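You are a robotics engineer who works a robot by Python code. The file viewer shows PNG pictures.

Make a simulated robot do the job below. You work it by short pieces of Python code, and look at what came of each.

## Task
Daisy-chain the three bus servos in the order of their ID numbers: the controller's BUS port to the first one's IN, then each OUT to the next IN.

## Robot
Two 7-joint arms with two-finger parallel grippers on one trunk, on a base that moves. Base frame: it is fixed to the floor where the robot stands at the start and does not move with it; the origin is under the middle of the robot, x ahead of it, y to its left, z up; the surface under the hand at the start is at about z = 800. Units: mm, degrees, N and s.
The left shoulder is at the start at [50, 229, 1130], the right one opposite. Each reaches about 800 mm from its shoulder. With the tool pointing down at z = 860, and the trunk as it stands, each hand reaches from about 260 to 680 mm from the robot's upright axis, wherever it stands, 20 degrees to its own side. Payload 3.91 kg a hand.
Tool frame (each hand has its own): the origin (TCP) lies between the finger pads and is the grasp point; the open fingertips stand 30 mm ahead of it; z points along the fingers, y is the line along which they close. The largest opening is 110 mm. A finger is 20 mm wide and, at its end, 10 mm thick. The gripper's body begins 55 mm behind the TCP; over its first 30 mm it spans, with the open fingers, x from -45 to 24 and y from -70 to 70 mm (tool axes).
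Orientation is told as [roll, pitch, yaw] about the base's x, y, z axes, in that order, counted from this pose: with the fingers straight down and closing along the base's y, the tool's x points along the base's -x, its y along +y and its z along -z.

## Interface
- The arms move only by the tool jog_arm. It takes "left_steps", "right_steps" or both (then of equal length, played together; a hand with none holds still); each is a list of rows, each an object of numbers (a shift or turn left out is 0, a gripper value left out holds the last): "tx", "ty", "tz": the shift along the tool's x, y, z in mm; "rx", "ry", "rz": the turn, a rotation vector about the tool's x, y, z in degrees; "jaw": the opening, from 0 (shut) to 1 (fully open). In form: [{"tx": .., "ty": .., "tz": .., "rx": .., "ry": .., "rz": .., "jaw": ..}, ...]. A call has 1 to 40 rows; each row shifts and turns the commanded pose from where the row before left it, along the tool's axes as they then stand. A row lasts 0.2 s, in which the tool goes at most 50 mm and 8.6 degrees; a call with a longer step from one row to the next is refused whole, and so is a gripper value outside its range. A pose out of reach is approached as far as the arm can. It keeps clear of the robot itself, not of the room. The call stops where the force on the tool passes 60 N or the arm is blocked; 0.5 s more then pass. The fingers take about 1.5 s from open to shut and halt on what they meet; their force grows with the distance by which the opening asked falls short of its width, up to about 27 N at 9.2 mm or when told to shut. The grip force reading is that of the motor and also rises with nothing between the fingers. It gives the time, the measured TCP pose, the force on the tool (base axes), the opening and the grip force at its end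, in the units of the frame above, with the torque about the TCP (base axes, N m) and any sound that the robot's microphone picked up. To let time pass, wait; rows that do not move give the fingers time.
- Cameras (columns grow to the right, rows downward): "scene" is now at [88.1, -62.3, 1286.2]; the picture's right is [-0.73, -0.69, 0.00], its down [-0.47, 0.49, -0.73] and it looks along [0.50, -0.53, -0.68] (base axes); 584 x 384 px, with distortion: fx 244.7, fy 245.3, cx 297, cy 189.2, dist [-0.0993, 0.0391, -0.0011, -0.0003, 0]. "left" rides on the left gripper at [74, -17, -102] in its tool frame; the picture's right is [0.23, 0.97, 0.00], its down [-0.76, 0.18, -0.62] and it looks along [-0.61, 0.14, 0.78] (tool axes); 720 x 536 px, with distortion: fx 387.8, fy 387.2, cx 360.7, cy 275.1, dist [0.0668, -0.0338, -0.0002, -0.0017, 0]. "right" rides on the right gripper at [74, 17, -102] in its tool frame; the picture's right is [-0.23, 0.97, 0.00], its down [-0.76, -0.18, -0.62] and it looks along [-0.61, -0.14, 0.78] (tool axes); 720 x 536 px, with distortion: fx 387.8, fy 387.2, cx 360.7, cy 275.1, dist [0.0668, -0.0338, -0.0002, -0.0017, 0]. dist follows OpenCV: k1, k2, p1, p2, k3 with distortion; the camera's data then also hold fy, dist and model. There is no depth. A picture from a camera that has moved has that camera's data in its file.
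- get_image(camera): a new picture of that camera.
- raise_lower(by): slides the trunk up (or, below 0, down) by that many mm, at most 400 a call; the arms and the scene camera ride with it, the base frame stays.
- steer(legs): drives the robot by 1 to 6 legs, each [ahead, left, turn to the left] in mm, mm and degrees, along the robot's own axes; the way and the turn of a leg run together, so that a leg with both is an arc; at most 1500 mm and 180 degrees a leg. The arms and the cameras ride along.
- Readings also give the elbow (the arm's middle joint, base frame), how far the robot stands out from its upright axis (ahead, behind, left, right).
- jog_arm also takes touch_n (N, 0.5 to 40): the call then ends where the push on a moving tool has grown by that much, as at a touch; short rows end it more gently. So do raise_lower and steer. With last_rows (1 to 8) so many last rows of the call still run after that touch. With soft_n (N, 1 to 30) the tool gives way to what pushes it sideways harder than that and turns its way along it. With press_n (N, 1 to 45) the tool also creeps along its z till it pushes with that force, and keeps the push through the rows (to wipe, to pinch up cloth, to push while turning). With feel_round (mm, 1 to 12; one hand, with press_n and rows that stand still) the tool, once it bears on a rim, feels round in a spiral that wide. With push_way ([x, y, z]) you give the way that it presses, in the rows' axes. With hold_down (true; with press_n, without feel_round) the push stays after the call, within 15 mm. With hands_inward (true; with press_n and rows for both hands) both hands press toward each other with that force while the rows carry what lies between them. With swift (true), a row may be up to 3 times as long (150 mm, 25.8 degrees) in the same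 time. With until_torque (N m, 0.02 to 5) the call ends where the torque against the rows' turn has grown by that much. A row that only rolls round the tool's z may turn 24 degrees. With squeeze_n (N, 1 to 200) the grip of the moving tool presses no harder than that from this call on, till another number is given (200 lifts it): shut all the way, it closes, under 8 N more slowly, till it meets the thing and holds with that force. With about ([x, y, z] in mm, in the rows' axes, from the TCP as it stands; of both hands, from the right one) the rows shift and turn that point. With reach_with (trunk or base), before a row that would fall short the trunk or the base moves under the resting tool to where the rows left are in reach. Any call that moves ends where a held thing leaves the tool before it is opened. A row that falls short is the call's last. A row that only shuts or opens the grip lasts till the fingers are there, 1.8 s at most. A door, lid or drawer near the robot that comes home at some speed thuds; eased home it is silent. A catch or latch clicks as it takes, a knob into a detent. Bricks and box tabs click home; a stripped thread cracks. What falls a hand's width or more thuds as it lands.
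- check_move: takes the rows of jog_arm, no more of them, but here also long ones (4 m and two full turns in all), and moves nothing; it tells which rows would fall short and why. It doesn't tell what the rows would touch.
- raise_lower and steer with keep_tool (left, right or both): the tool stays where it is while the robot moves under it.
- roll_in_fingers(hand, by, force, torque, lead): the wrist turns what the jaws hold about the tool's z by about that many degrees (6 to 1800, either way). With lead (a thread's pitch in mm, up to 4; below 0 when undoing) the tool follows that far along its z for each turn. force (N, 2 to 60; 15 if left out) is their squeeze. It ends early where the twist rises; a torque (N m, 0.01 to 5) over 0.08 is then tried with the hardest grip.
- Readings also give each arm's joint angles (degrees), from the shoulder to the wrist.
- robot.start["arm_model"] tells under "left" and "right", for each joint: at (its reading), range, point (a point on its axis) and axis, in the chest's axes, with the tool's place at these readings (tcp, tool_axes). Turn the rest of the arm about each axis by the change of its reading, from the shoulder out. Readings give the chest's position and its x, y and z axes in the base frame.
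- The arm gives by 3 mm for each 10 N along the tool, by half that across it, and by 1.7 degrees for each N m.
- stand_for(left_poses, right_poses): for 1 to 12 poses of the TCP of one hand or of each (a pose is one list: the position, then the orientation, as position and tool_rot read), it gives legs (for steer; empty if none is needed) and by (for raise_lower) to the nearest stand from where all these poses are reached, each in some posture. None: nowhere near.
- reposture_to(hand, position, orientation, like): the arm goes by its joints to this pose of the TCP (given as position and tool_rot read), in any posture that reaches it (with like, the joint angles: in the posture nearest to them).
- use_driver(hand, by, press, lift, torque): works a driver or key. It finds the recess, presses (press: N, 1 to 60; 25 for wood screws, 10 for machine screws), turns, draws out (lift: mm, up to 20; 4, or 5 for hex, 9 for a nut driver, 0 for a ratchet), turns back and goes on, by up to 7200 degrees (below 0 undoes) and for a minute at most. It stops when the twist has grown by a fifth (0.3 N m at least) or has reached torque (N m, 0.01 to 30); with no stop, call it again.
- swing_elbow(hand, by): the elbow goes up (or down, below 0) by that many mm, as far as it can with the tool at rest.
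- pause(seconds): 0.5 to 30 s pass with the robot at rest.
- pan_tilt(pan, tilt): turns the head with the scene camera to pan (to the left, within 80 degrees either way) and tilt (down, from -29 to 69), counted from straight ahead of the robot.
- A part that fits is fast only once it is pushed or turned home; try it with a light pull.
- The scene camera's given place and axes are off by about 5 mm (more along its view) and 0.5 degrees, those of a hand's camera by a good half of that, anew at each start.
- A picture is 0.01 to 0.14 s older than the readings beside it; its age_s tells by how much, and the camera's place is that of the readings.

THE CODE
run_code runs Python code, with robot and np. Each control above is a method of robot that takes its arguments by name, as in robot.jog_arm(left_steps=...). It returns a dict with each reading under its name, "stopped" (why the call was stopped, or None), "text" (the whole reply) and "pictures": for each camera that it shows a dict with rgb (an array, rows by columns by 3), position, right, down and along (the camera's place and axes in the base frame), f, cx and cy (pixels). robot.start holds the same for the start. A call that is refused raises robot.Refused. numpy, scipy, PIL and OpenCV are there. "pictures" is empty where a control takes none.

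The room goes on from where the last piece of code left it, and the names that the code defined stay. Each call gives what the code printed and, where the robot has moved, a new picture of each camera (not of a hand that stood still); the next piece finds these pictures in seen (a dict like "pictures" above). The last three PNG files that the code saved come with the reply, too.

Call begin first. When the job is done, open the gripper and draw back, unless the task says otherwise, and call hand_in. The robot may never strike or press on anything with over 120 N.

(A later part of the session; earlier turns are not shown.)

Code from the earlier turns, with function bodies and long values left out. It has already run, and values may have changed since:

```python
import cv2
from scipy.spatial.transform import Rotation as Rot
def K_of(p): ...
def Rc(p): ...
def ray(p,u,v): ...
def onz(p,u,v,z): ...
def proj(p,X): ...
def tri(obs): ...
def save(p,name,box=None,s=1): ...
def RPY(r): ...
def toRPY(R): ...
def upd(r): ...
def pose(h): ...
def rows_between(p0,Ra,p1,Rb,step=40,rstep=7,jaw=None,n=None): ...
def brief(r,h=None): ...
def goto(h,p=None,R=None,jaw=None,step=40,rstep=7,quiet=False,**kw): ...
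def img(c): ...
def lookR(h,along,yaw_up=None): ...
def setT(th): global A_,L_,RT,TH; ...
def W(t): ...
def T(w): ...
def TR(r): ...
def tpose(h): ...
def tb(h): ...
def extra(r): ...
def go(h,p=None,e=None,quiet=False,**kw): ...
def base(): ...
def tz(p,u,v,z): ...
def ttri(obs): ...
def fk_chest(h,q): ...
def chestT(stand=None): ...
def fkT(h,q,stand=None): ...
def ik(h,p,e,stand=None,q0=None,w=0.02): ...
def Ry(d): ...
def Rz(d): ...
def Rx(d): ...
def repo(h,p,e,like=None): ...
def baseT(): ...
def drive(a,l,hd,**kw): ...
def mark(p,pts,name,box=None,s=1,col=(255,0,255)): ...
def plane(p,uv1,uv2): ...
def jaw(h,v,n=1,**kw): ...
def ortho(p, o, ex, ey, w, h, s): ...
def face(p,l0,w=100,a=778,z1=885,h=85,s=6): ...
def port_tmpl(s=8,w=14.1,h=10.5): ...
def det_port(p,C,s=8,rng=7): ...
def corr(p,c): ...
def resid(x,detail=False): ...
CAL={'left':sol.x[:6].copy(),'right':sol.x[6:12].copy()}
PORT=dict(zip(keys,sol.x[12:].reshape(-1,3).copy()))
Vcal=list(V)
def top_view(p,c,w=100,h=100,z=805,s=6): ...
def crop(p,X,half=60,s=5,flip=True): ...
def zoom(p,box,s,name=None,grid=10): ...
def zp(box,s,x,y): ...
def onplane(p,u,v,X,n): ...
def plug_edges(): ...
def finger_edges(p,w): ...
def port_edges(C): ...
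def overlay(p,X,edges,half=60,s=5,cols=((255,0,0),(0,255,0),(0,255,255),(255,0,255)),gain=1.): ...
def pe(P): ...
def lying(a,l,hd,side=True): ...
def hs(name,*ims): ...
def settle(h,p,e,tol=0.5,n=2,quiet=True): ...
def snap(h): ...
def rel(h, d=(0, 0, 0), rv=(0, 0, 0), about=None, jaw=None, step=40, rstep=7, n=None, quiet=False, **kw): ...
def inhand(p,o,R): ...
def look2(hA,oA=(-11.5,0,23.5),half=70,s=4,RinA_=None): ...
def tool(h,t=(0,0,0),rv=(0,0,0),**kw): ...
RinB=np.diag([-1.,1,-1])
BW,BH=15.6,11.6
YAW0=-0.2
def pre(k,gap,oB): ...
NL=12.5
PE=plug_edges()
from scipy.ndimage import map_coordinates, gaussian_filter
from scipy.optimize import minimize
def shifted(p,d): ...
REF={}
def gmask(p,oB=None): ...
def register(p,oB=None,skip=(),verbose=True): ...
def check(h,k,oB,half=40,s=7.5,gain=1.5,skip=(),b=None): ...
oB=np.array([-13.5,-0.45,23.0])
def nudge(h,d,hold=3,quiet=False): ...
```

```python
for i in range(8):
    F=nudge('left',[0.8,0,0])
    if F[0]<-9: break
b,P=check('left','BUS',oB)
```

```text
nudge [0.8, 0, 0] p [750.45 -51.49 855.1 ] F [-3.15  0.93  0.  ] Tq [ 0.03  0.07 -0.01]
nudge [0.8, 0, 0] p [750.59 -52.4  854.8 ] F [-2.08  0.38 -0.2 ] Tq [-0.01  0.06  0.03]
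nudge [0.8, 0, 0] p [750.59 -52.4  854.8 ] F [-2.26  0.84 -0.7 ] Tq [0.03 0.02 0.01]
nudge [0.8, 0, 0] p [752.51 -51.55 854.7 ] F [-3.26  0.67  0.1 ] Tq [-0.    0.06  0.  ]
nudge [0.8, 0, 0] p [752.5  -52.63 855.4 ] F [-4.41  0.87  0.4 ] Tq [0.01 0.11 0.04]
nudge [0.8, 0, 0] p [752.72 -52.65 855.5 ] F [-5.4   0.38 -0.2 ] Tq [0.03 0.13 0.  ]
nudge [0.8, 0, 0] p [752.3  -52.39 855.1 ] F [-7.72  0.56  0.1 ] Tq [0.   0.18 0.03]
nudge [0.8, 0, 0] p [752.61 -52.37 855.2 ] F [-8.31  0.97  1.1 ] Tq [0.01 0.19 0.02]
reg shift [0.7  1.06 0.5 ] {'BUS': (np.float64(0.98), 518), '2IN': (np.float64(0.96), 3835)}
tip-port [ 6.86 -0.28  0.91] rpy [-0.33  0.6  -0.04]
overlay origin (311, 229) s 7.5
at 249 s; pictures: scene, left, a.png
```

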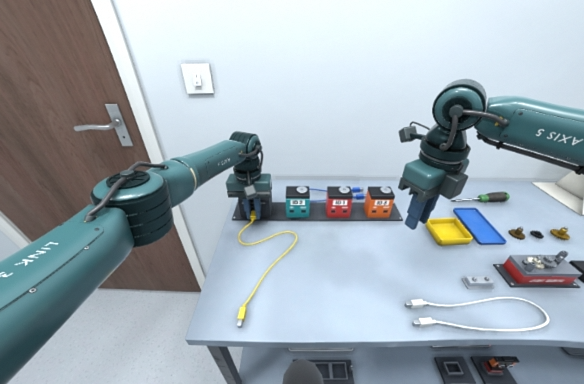

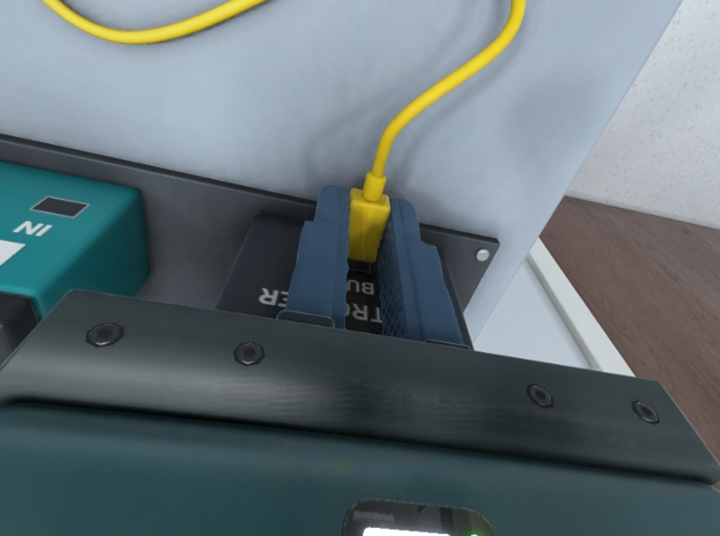

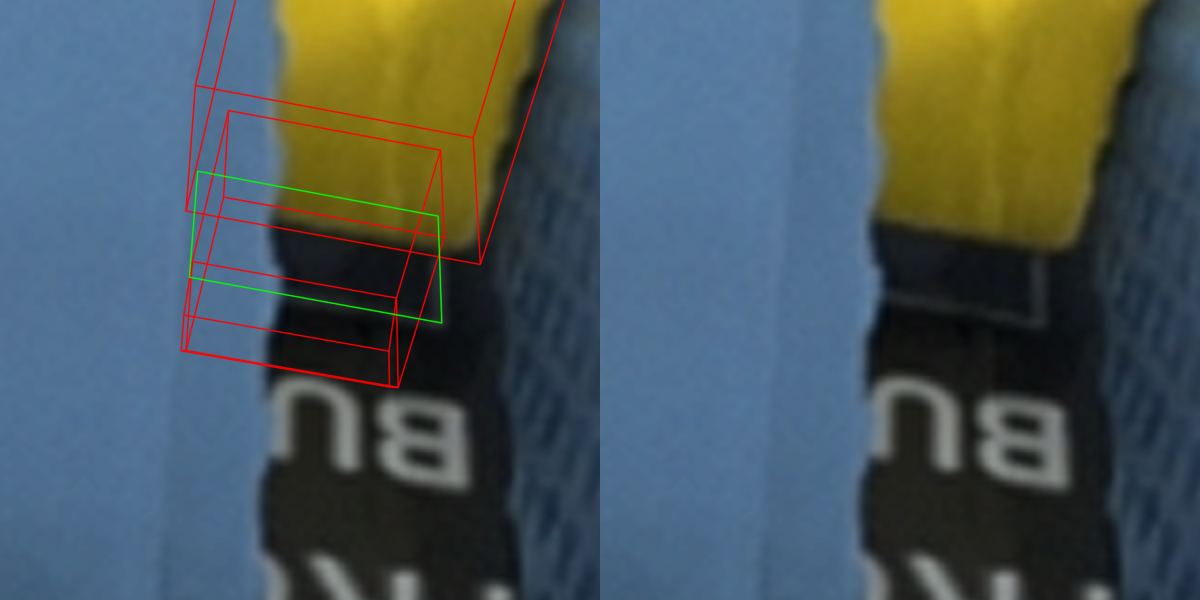

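```python
for i in range(14):
    F=nudge('left',[0.8,0,0],hold=2)
    if F[0]<-20: break
b,P=check('left','BUS',oB)
```

```text
nudge [0.8, 0, 0] p [752.74 -52.43 855.2 ] F [-8.67  1.37  0.7 ] Tq [0.01 0.2  0.03]
nudge [0.8, 0, 0] p [754.3  -52.58 854.6 ] F [-10.27   1.61   1.2 ] Tq [0.04 0.22 0.06]
nudge [0.8, 0, 0] p [754.62 -52.56 854.6 ] F [-11.83   1.22   0.5 ] Tq [-0.01  0.24  0.03]
nudge [0.8, 0, 0] p [756.37 -52.1  854.6 ] F [-8.2   0.69  0.8 ] Tq [-0.01  0.16  0.01]
nudge [0.8, 0, 0] p [756.68 -52.09 854.6 ] F [-8.17  1.46  0.8 ] Tq [0.05 0.23 0.04]
nudge [0.8, 0, 0] p [757.91 -51.94 855.6 ] F [-7.86  0.93  0.  ] Tq [0.01 0.24 0.01]
  | heard: snap
nudge [0.8, 0, 0] p [758.23 -51.92 855.6 ] F [-8.27  1.42 -0.2 ] Tq [0.02 0.19 0.05]
nudge [0.8, 0, 0] p [759.11 -52.55 855.6 ] F [-10.71   2.19   0.7 ] Tq [-0.    0.26  0.01]
nudge [0.8, 0, 0] p [759.15 -52.64 855.6 ] F [-12.35   1.45   4.  ] Tq [-0.02  0.26  0.04]
nudge [0.8, 0, 0] p [759.21 -52.51 855.6 ] F [-8.88  1.07 -0.3 ] Tq [ 0.04  0.26 -0.01]
nudge [0.8, 0, 0] p [759.21 -52.51 855.6 ] F [-8.64 -0.12  1.  ] Tq [0.03 0.23 0.  ]
  | left hand out of reach, approached as far as the arm can: row 1 (row 1: the arm is stretched; short by 3.0 mm and 0.0 degrees)
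nudge [0.8, 0, 0] p [759.21 -52.51 855.6 ] F [-11.39  -0.75   1.1 ] Tq [-0.    0.28 -0.01]
nudge [0.8, 0, 0] p [759.21 -52.51 855.7 ] F [-11.08  -0.74   0.9 ] Tq [-0.02  0.29  0.01]
nudge [0.8, 0, 0] p [759.21 -52.51 855.7 ] F [-11.36  -1.38   0.9 ] Tq [-0.03  0.27  0.03]
reg shift [ 0.34 -1.7   2.14] {'BUS': (np.float64(0.59), 254)}
tip-port [10.73 -1.77  0.88] rpy [-0.35  0.88 -0.11]
overlay origin (314, 226) s 7.5
at 259 s; pictures: scene, left, a.png
```

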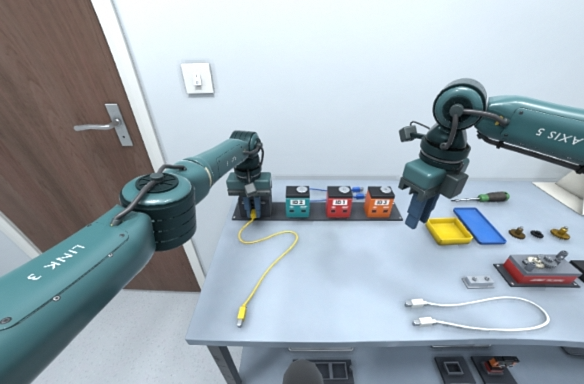

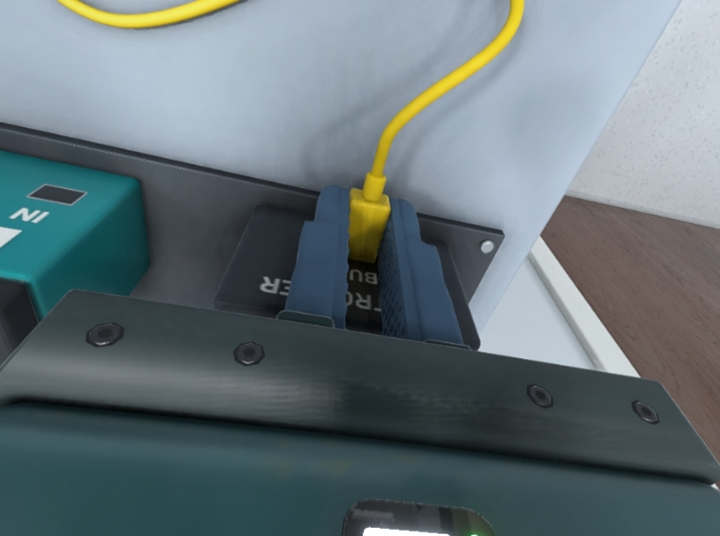

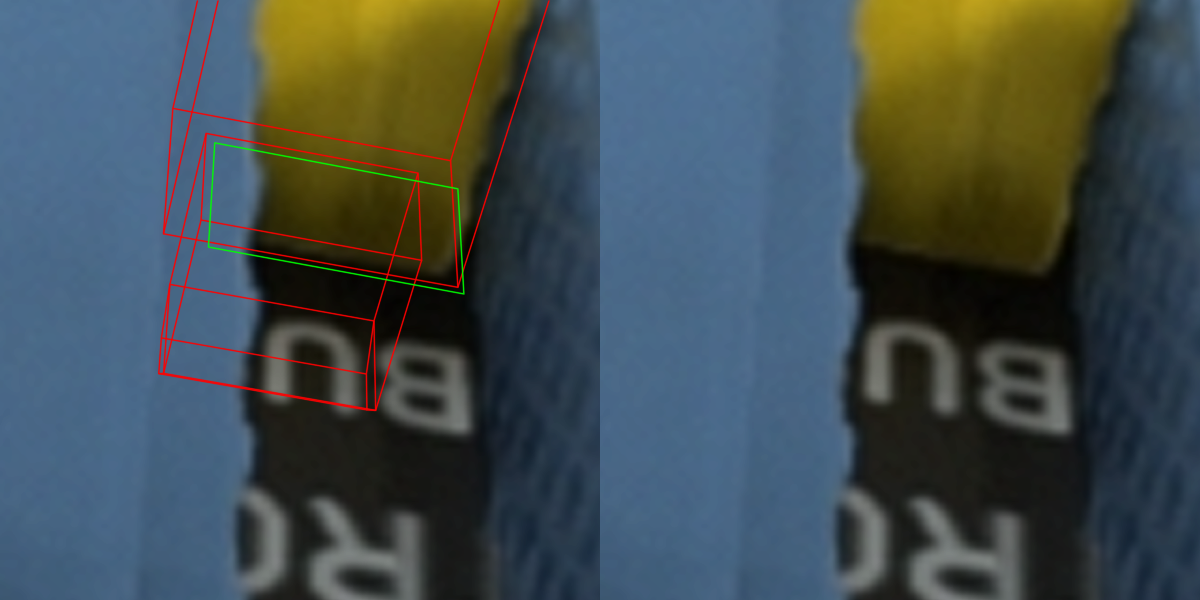

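```python
for i in range(14):
    F=nudge('left',[-0.8,0,0],hold=2)
    if F[0]>1.8: break
```

```text
nudge [-0.8, 0, 0] p [759.21 -52.51 855.7 ] F [-10.38   0.5    0.4 ] Tq [0.01 0.34 0.  ]
nudge [-0.8, 0, 0] p [759.21 -52.51 855.7 ] F [-11.6    0.35   1.6 ] Tq [0.05 0.29 0.01]
nudge [-0.8, 0, 0] p [759.21 -52.51 855.6 ] F [-8.79 -0.28  1.6 ] Tq [-0.02  0.26  0.  ]
nudge [-0.8, 0, 0] p [759.11 -52.55 855.5 ] F [-5.22 -2.02  1.4 ] Tq [0.   0.16 0.01]
nudge [-0.8, 0, 0] p [759.08 -52.45 855.5 ] F [-5.31 -0.12  1.5 ] Tq [-0.    0.14  0.03]
nudge [-0.8, 0, 0] p [758.98 -52.49 855.4 ] F [-3.03 -0.2   1.7 ] Tq [-0.01  0.08  0.02]
nudge [-0.8, 0, 0] p [758.85 -52.43 855.4 ] F [-0.34 -2.17  2.4 ] Tq [-0.03  0.05 -0.01]
nudge [-0.8, 0, 0] p [758.76 -52.47 855.3 ] F [ 1.81 -2.19  2.1 ] Tq [-0.06 -0.02 -0.07]
at 264 s; pictures: scene
```

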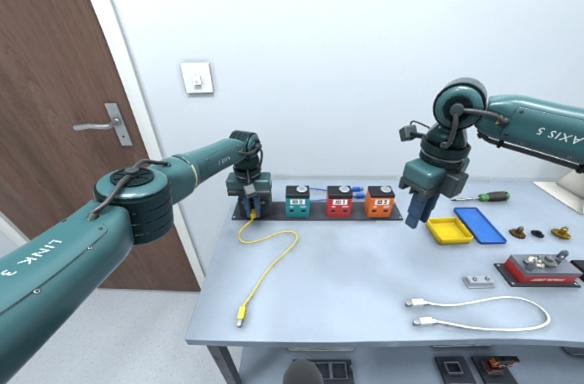

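```python
F=nudge('left',[0.5,0,0],hold=1)
r=jaw('left',0.25)
r=rel('left',[-8,0,45],step=10)
r=go('left',[715,-45,900],[0,5,0],jaw=0.6)
b=register(snap('left'))
P=(PORT['BUS']+[0,0,0],np.eye(3))
hs('a.png',overlay(b,P[0],[pe(P)],50,6,gain=1.4),overlay(b,P[0],[],50,6,gain=1.4))
```

```text
nudge [0.5, 0, 0] p [758.67 -52.5  855.3 ] F [ 3.6  -1.83  2.2 ] Tq [-0.02 -0.01 -0.07]
left T p [756.92 -52.43 853.4 ] rpy [-0.3  0.  -0. ] F [-0.15 -0.17  0.9 ] Tq [-0.01, 0.04, 0.04] w 27.8 g 0.0 J [84.5, 1.4, -100.3, 22.7, -82.2, 80.6, -158.9] elb [ 472.03   36.15 1089.5 ]
left T p [748.98 -51.85 897.9 ] rpy [-0.3  0.  -0. ] F [0.67 0.47 1.1 ] Tq [0.01, -0.01, 0.0] w 27.8 g 0.1 J [86.7, 7.6, -92.0, 35.3, -89.7, 85.7, -152.3] elb [ 473.83   69.   1109.7 ]
left T p [714.95 -45.04 901.2 ] rpy [ 0.2  4.8 -0.1] F [0.31 0.87 0.6 ] Tq [-0.01, -0.0, -0.02] w 65.9 g 0.1 J [86.9, 13.5, -91.9, 46.9, -88.0, 90.2, -146.6] elb [ 470.84  103.97 1111.2 ]
reg shift [0.47 0.71 0.25] {'BUS': (np.float64(0.88), 3976), '2IN': (np.float64(0.97), 3976), '2OUT': (np.float64(0.97), 3608)}
overlay origin (274, 227) s 6
overlay origin (274, 227) s 6
at 268 s; pictures: scene, left, a.png
```

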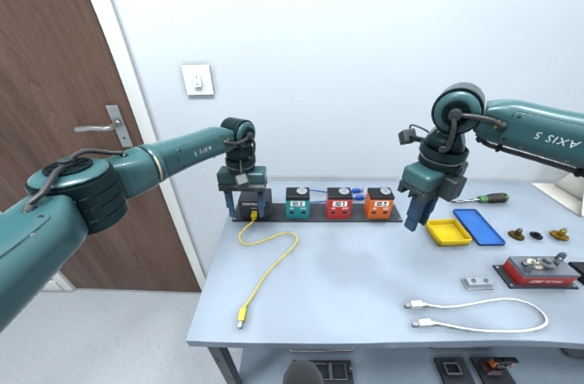

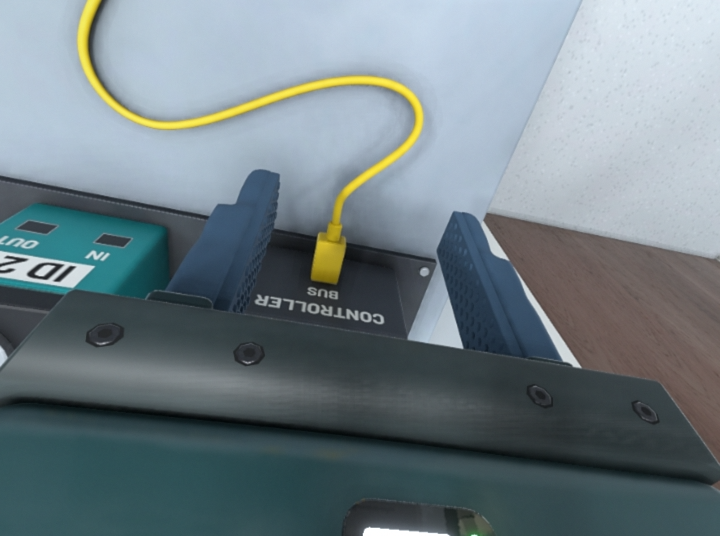

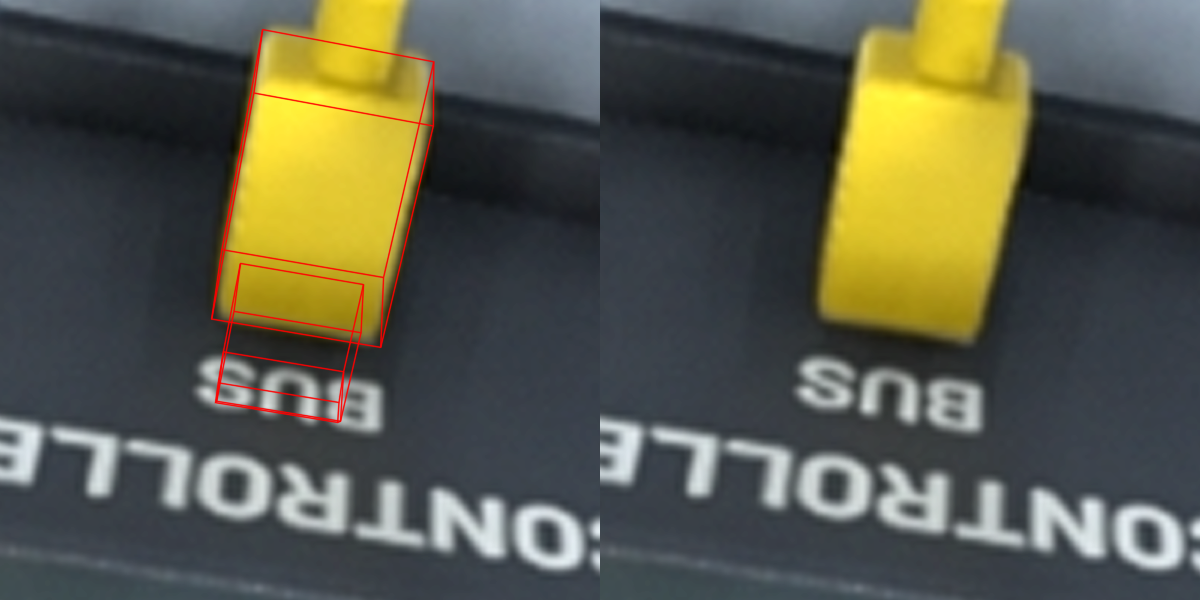

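```python
r=go('left',[600,-50,930],[0,0,0],quiet=True)
r=go('left',[452,-68,875],[0,0,0],jaw=0.45)
g1=snap('left')
def lying(a,l,hd,side=True): return (np.array([a,l,799.6+(BW if side else BH)/2]),Rz(hd)@(Rx(90) if side else np.eye(3)))
YR=lying(461,-66,185)
hs('a.png',overlay(g1,YR[0],[pe(YR)],60,5),top_view(g1,[465,-66],60,60,815,10))
```

```text
left T p [450.9  -69.65 876.7 ] rpy [ 0.  -0.1 -0. ] F [0.09 0.04 0.7 ] Tq [-0.0, -0.04, 0.03] w 49.9 g 0.0 J [84.4, 38.5, -96.9, 125.2, -99.6, 84.1, -92.6] elb [ 417.78  227.02 1098.3 ]
overlay origin (306, 132) s 5
at 270 s; pictures: scene, left, a.png
```

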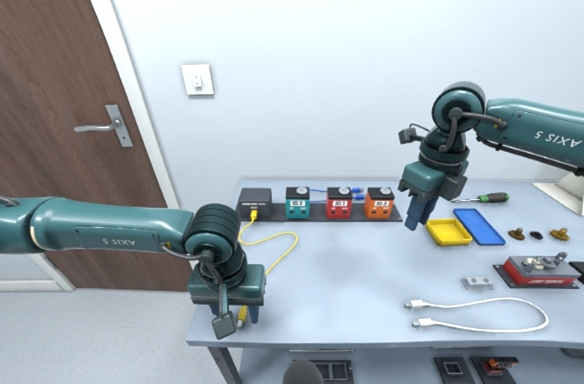

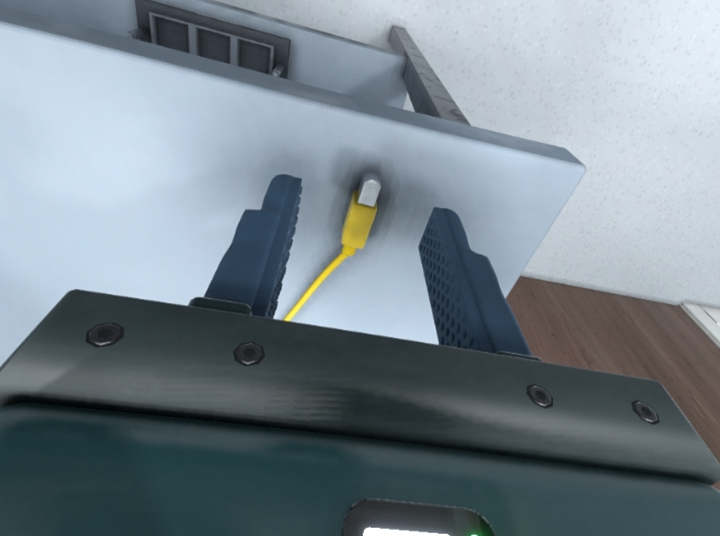

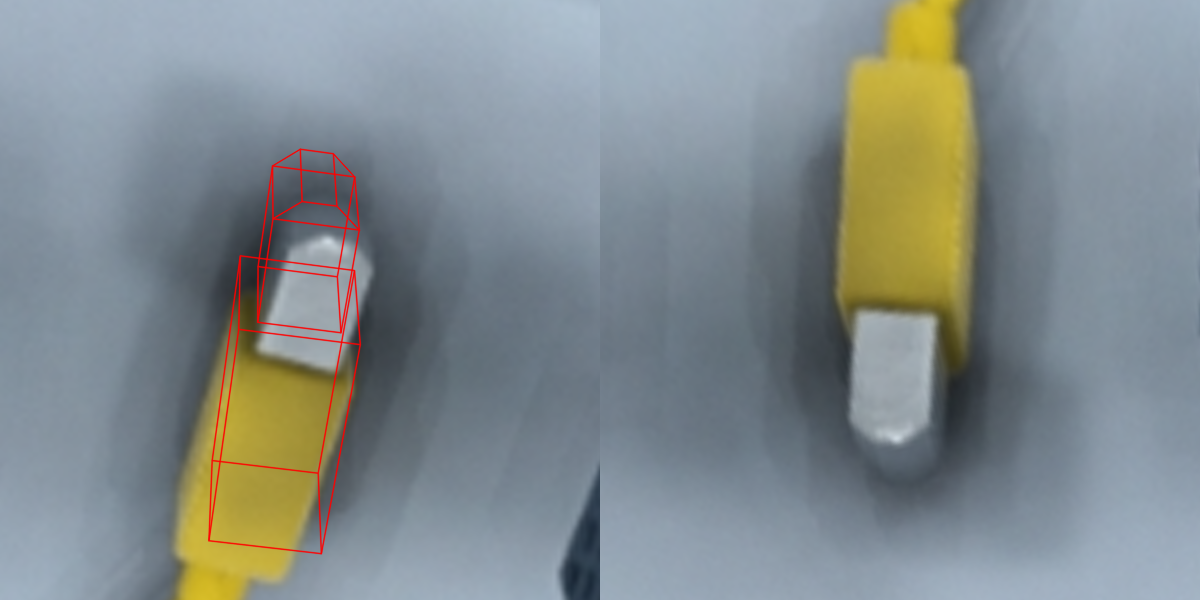

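```python
def wrap(a): return (a+180)%360-180
def to_pose(h,p,tp,R,**kw):
    # relative move from the pose of picture p to tp,R (table frame)
    rv=np.degrees(Rot.from_matrix(R@p['tR'].T).as_rotvec()); return rel(h,np.array(tp)-p['tp'],rv,**kw)
def nose_target(P,z,s=11.7):
    x=P[1][:,0]; hd=np.degrees(np.arctan2(x[1],x[0])); t=P[0]+x*s; t[2]=z
    return t,RPY([0,0,hd+180])
def down_pick(h,squeeze=None):
    r=rel(h,[0,0,-22],step=1.5,touch_n=3)
    r=rel(h,[0,0,1.6],quiet=True)
    return snap(h)
YR=lying(465,-65.3,176.5)
t,R=nose_target(YR,843)
r=to_pose('left',g1,t,R,jaw=0.2,step=15)
g2=down_pick('left')
hs('a.png',overlay(g2,YR[0],[pe(YR),finger_edges(g2,22)],70,5))
print(g2['tR'].T@(YR[0]-g2['tp']))
```

```text
left T p [454.33 -62.96 841.3 ] rpy [-0.   0.1 -3.4] F [-0.21 -0.29  0.4 ] Tq [0.02, 0.02, 0.02] w 21.7 g 0.1 J [80.8, 39.1, -99.9, 123.2, -104.7, 80.9, -97.5] elb [ 415.55  229.48 1086.7 ]
left T p [454.51 -63.43 830.8 ] rpy [-0.   0.1 -3.4] F [ 0.54 -0.01  0.7 ] Tq [0.01, -0.05, 0.0] w 21.7 g 0.0 J [79.5, 38.8, -100.8, 122.4, -106.4, 80.0, -97.6] elb [ 412.07  228.78 1077.9 ]
STOP: stopped in row 11 (left hand): the force on the tool changed by as much as was asked; the commanded pose now l
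overlay origin (286, 175) s 5
[-10.7   -0.98  23.94]
at 274 s; pictures: scene, left, a.png
```

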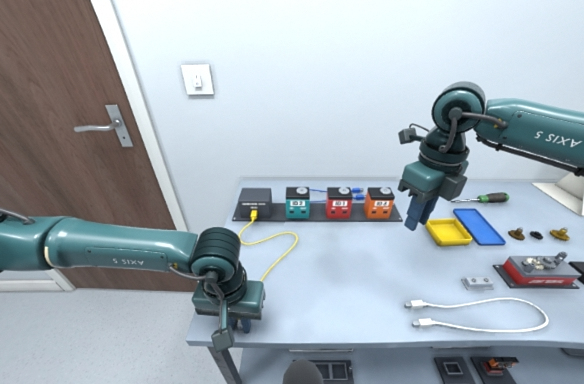

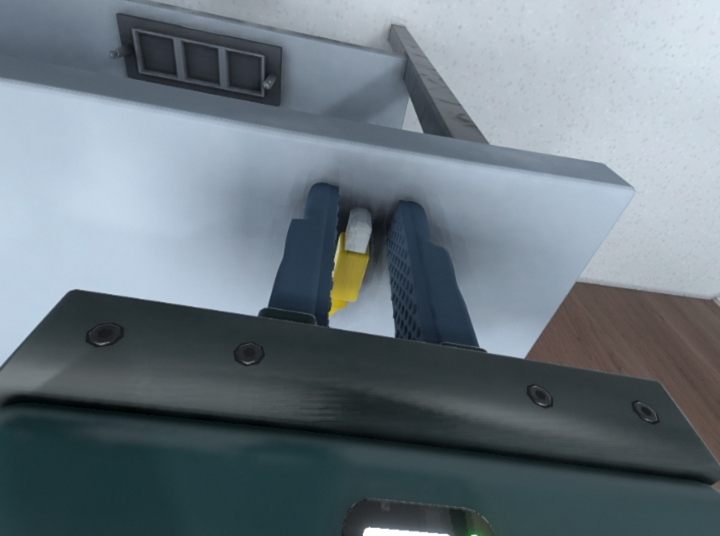

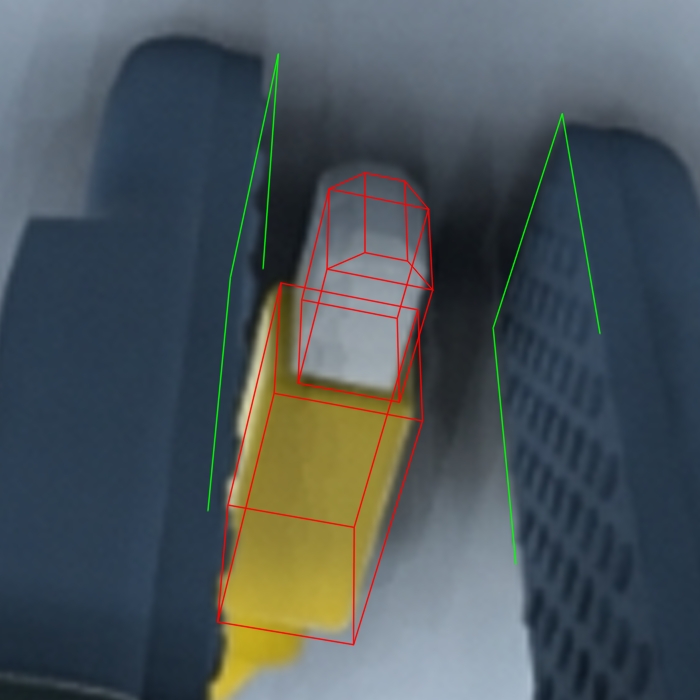

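```python
r=tool('left',[1.8,-1.3,0],quiet=True)
r=jaw('left',0.0)
r=rel('left',[15,0,60],step=15)
r=go('left',[520,-170,930],[0,0,90],step=12)
r=go('left',[590,-230,950],[0,0,179],step=12)
```

```text
left T p [452.26 -64.83 832.6 ] rpy [ 0.   0.  -3.4] F [ 0.25 -0.65 -1.1 ] Tq [-0.02, 0.0, -0.04] w 6.7 g 26.8 J [79.6, 38.7, -100.7, 122.9, -106.4, 80.2, -97.1] elb [ 412.12  229.77 1080.6 ]
left T p [467.26 -65.37 890.5 ] rpy [ 0.   0.  -3.4] F [-0.49  0.99  1.2 ] Tq [0.02, -0.0, -0.01] w 6.7 g 27.0 J [85.8, 39.2, -95.0, 122.9, -96.9, 85.4, -99.2] elb [ 418.14  230.27 1106.1 ]
left T p [ 519.8  -169.86  931.2 ] rpy [ 0.1 -0.4 89.9] F [-0.07  0.19  0.3 ] Tq [0.02, -0.02, 0.03] w 6.7 g 26.8 J [89.4, 17.7, -89.6, 101.1, -90.4, 90.7, -6.6] elb [ 468.94  125.   1119.7 ]
left T p [ 591.56 -230.28  950.7 ] rpy [  0.   -0.2 179.3] F [ 0.01 -0.32 -0.4 ] Tq [0.01, 0.01, 0.0] w 6.7 g 27.5 J [91.1, 3.3, -88.2, 74.4, -89.3, 92.1, 70.2] elb [ 475.88   47.29 1128.1 ]
at 283 s; pictures: scene, left
```

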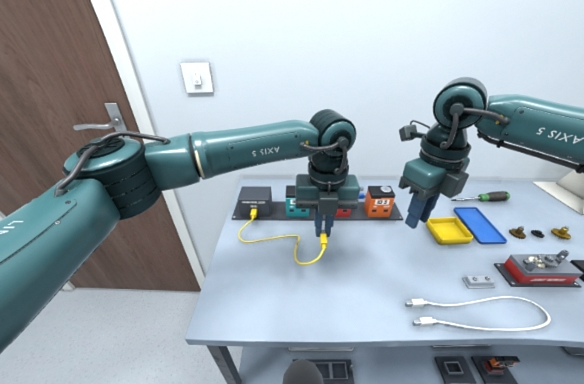

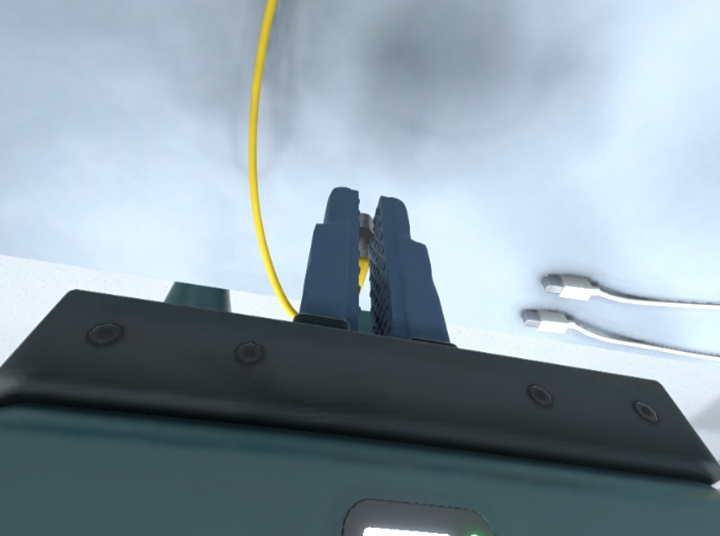

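```python
PITCH=-15
RinB=RPY([0,PITCH,0]).T
oB0=np.array([0,0,22.5])+RinB@np.array([14.3,0,0]); print(oB0)
def handover_setup(hA,Ch,oA=(-11.7,0,23.5)):
    hB='left' if hA=='right' else 'right'; sg=1 if hA=='right' else -1
    RA=Rx(45*sg)@RPY([0,0,180]); RB=Rx(-45*sg)@RPY([0,PITCH,0]); Ch=np.array(Ch,float)
    go(hA,Ch-RA@np.array(oA),RA,step=15)
    go(hB,Ch-RB@oB0-RB[:,2]*50,RB,jaw=0.3)
    return look2(hA,oA)
r=go('right',[560,-400,1020],[0,0,-75],quiet=True); r=go('right',[560,-400,1020],[0,0,0])
a,b,P=handover_setup('left',[600,-200,950])
```

```text
[-13.81   0.    26.2 ]
right T p [ 559.11 -399.51 1019.6 ] rpy [ 0.2  0.  -0.3] F [ 0.65 -0.29  0.4 ] Tq [-0.01, -0.01, 0.03] w 21.8 g 0.1 J [94.3, 50.0, -80.9, 105.2, -83.8, 101.1, -123.7] elb [ 378.12 -634.09 1151.2 ]
left T p [ 611.27 -183.02  964.8 ] rpy [  45.5    0.2 -179.8] F [ 1.24 -0.7  -0.3 ] Tq [0.04, -0.02, -0.01] w 6.7 g 27.2 J [71.8, 30.1, -70.1, 90.8, -79.7, 62.6, 52.4] elb [ 431.9   190.99 1050.9 ]
right T p [ 567.61 -249.6   999.3 ] rpy [ 45.8 -10.7 -10.6] F [-0.35  0.62 -0.5 ] Tq [-0.02, 0.0, 0.01] w 32.8 g 0.1 J [77.9, 51.0, -74.2, 116.8, -89.6, 52.5, -110.7] elb [ 372.05 -638.9  1083.4 ]
overlay origin (288, 178) s 4
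overlay origin (299, 117) s 4
plug in B [-12.35   1.45  79.01] rot [  0.08 -14.9  179.88]
at 292 s; pictures: scene, right, left, a.png
```

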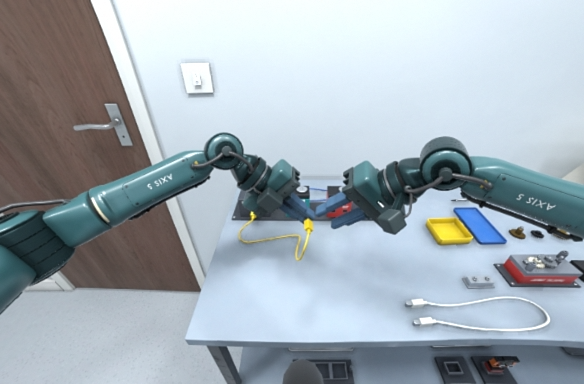

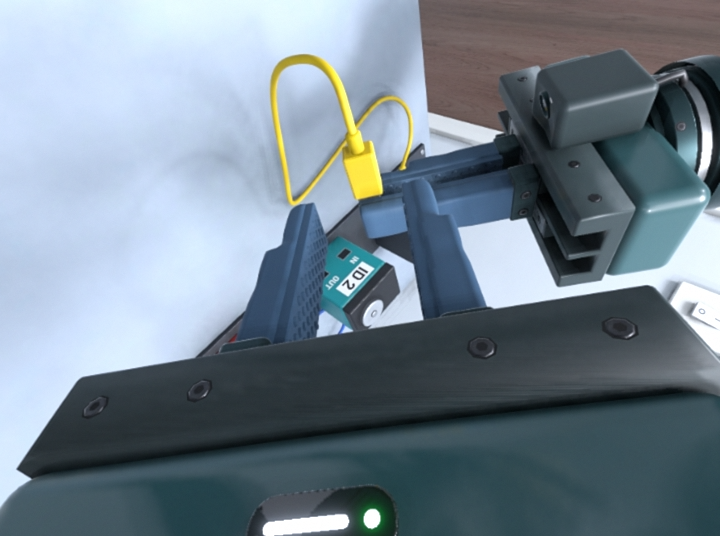

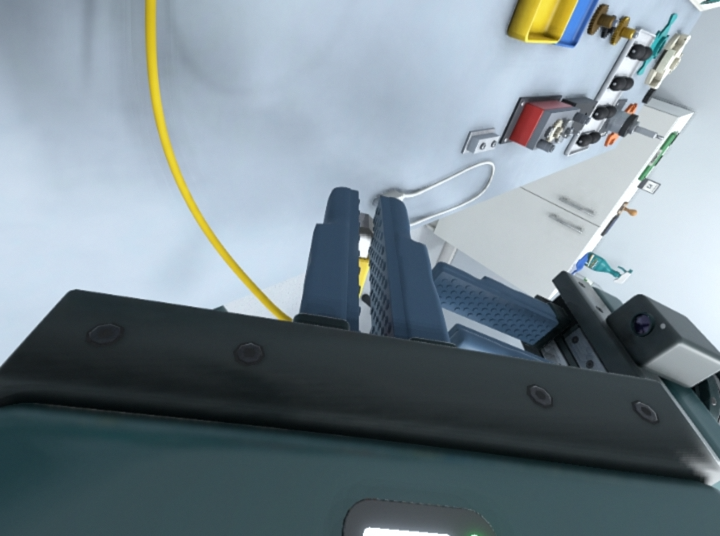

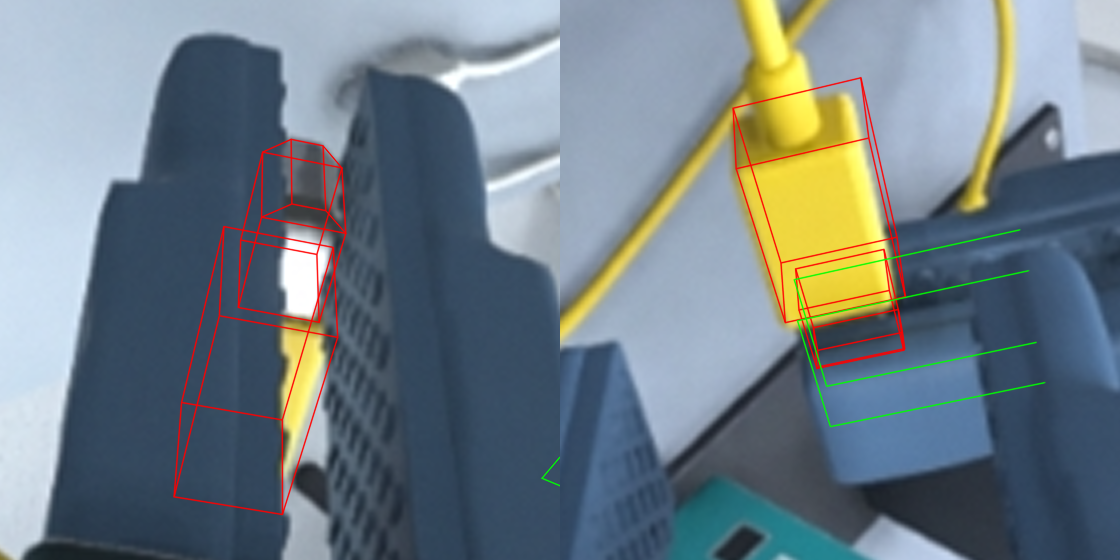

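```python
r=tool('right',[0.6,0.8,52.5],jaw=0.27,step=8,touch_n=4)
a,b,P=look2('left',(-11.7,0,23.5))
P=inhand(b,oB0,RinB); hs('b.png',overlay(b,P[0],[pe(P),finger_edges(b,b['w'])],70,5))
```

```text
right T p [ 579.55 -213.59  963.1 ] rpy [ 45.5 -10.7 -10.6] F [0.78 0.19 0.  ] Tq [-0.02, 0.0, -0.02] w 30.1 g 0.1 J [75.0, 43.9, -77.4, 112.4, -96.9, 49.4, -107.9] elb [ 395.06 -609.65 1065.9 ]
overlay origin (288, 178) s 4
overlay origin (300, 174) s 4
plug in B [-12.26   0.87  25.78] rot [  0.2  -14.89 179.85]
overlay origin (299, 177) s 5
at 295 s; pictures: scene, right, a.png, b.png
```

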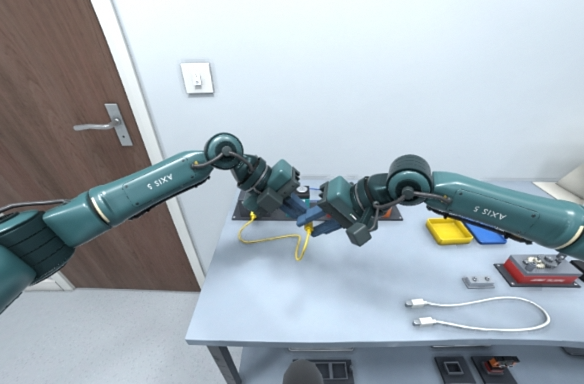

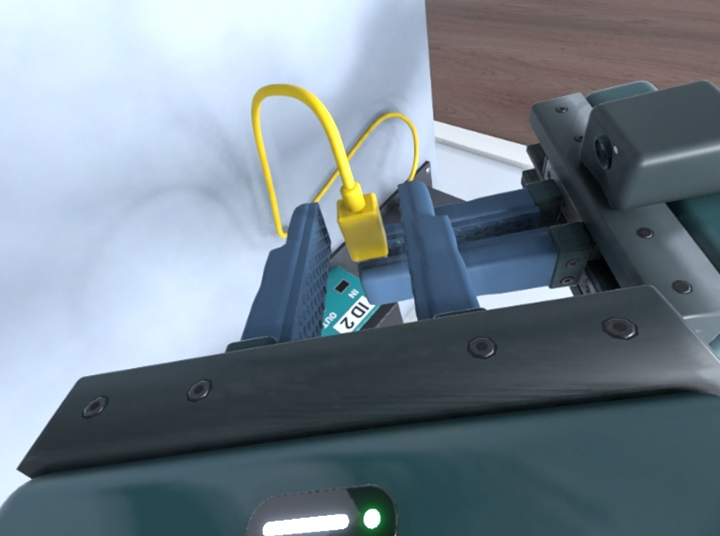

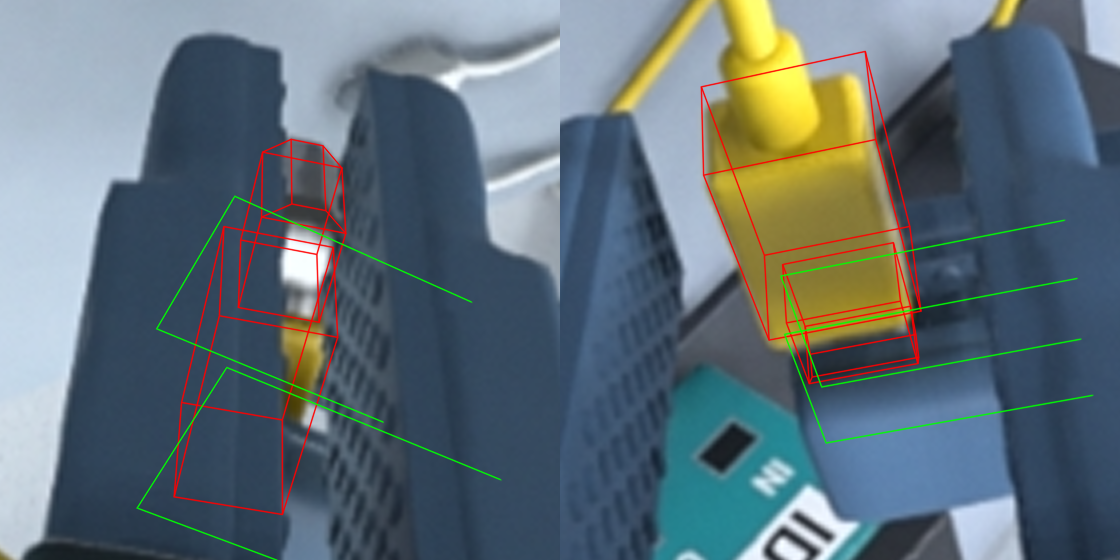

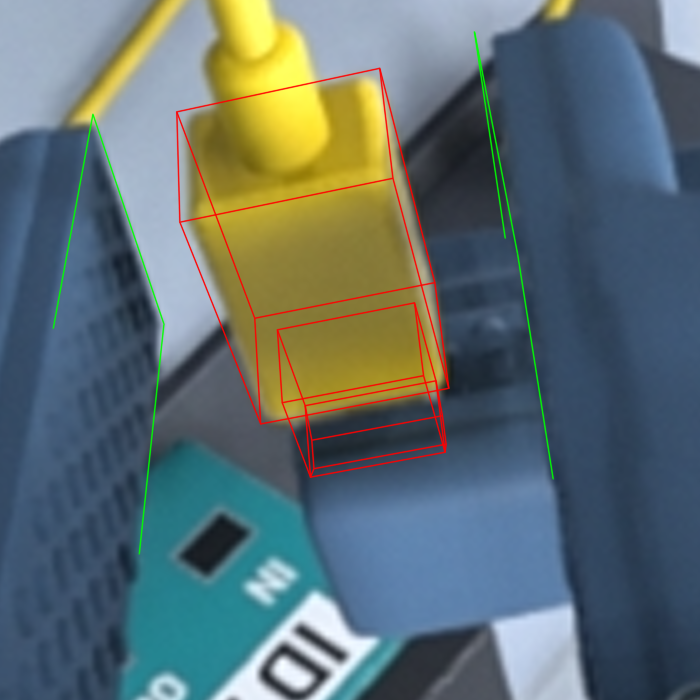

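```python
def handover_finish(hA,oB=None):
    hB='left' if hA=='right' else 'right'
    jaw(hB,0.0); jaw(hA,0.36)
    tool(hA,[0,0,-45],step=15,quiet=True)
    a=snap(hA);b=snap(hB); P=inhand(b,oB0 if oB is None else oB,RinB)
    hs('a.png',overlay(a,P[0],[pe(P),finger_edges(b,b['w']+1.4)],60,5),overlay(b,P[0],[pe(P)],60,5))
    return a,b
a,b=handover_finish('left')
```

```text
right T p [ 579.64 -213.55  962.9 ] rpy [ 45.5 -10.7 -10.6] F [-0.34 -0.24  0.7 ] Tq [0.01, 0.0, 0.0] w 13.8 g 26.7 J [75.0, 43.9, -77.4, 112.4, -96.9, 49.4, -107.9] elb [ 395.06 -609.65 1065.9 ]
left T p [ 610.06 -184.34  966.1 ] rpy [  45.3    0.2 -179.8] F [ 0.03  1.3  -0.3 ] Tq [-0.01, -0.0, -0.04] w 39.8 g 0.1 J [72.6, 30.1, -69.8, 90.8, -79.4, 63.3, 52.9] elb [ 431.43  188.88 1047.7 ]
overlay origin (296, 133) s 5
overlay origin (309, 187) s 5
at 298 s; pictures: scene, right, left, a.png
```

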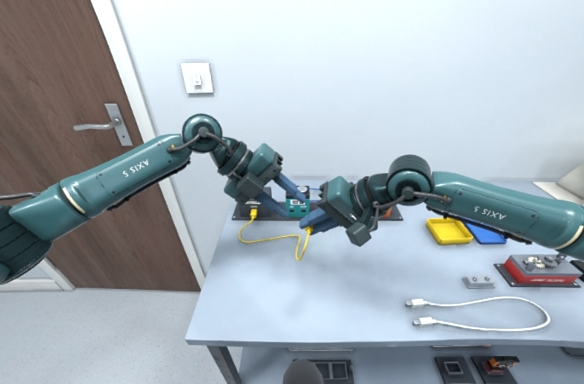

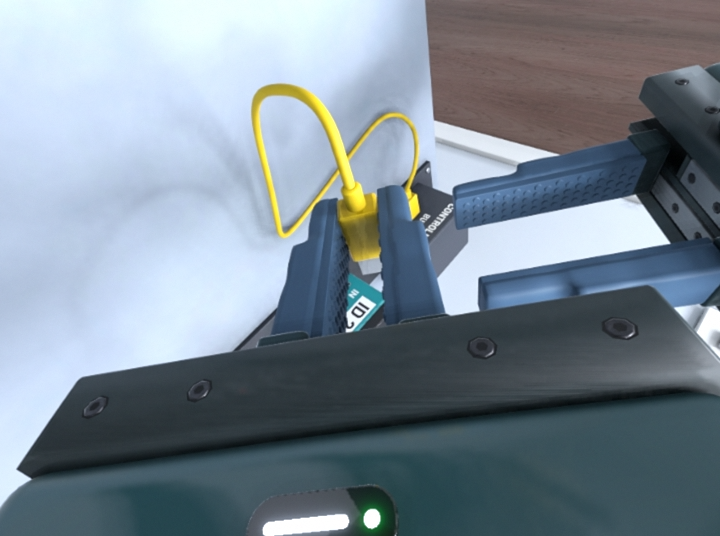

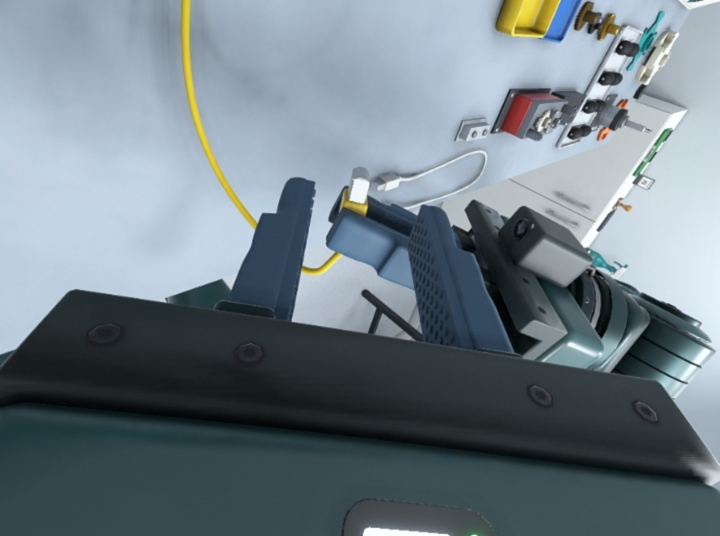

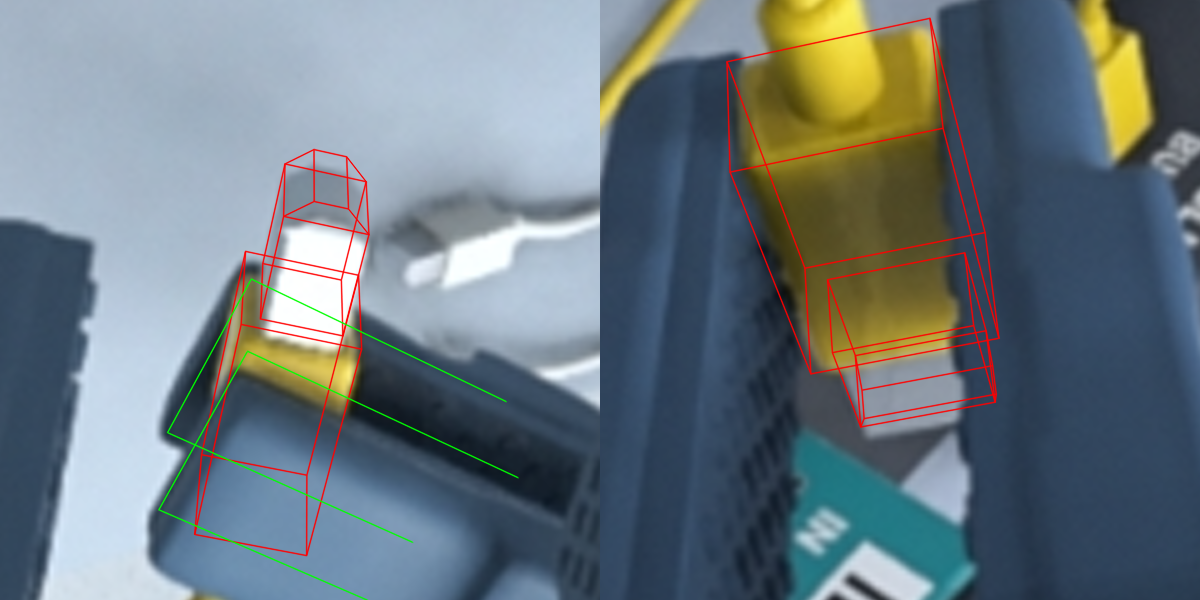

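```python
r=go('left',[540,30,1010],[0,0,120],jaw=0.2,quiet=True)
oB=np.array([-13.9,0.2,25.3])
def RI(): return RPY([0,PITCH,YAW0])
def pre(k,gap,oB): return PORT[k]+[-gap-NL,0,0]-RI()@oB
r=go('right',[660,-275,915],RI(),step=15)
r=go('right',pre('1IN',9,oB),RI(),step=10)
b,P=check('right','1IN',oB)
```

```text
right T p [ 660.26 -275.26  915.6 ] rpy [  0.1 -14.8  -0.1] F [ 0.52 -0.23 -0.1 ] Tq [0.03, -0.01, 0.01] w 13.8 g 26.8 J [87.9, 26.6, -91.7, 88.0, -105.0, 80.3, -117.0] elb [ 450.26 -528.54 1114.7 ]
right T p [ 731.63 -279.67  852.8 ] rpy [  0.1 -15.2  -0.1] F [-0.29  0.21 -0.1 ] Tq [-0.01, -0.0, 0.02] w 13.8 g 26.5 J [81.8, 17.5, -93.1, 63.7, -106.1, 71.3, -130.5] elb [ 464.32 -481.64 1082.5 ]
reg shift [-0.93  0.4  -0.36] {'2IN': (np.float64(0.98), 3804), '2OUT': (np.float64(0.98), 3976), '1IN': (np.float64(0.98), 1291), '3IN': (np.float64(0.97), 3681), '3OUT': (np.float64(0.97), 3870)}
tip-port [-8.59  0.16 -0.35] rpy [  0.18 -15.2   -0.14]
overlay origin (337, 233) s 7.5
at 305 s; pictures: scene, right, left, a.png
```

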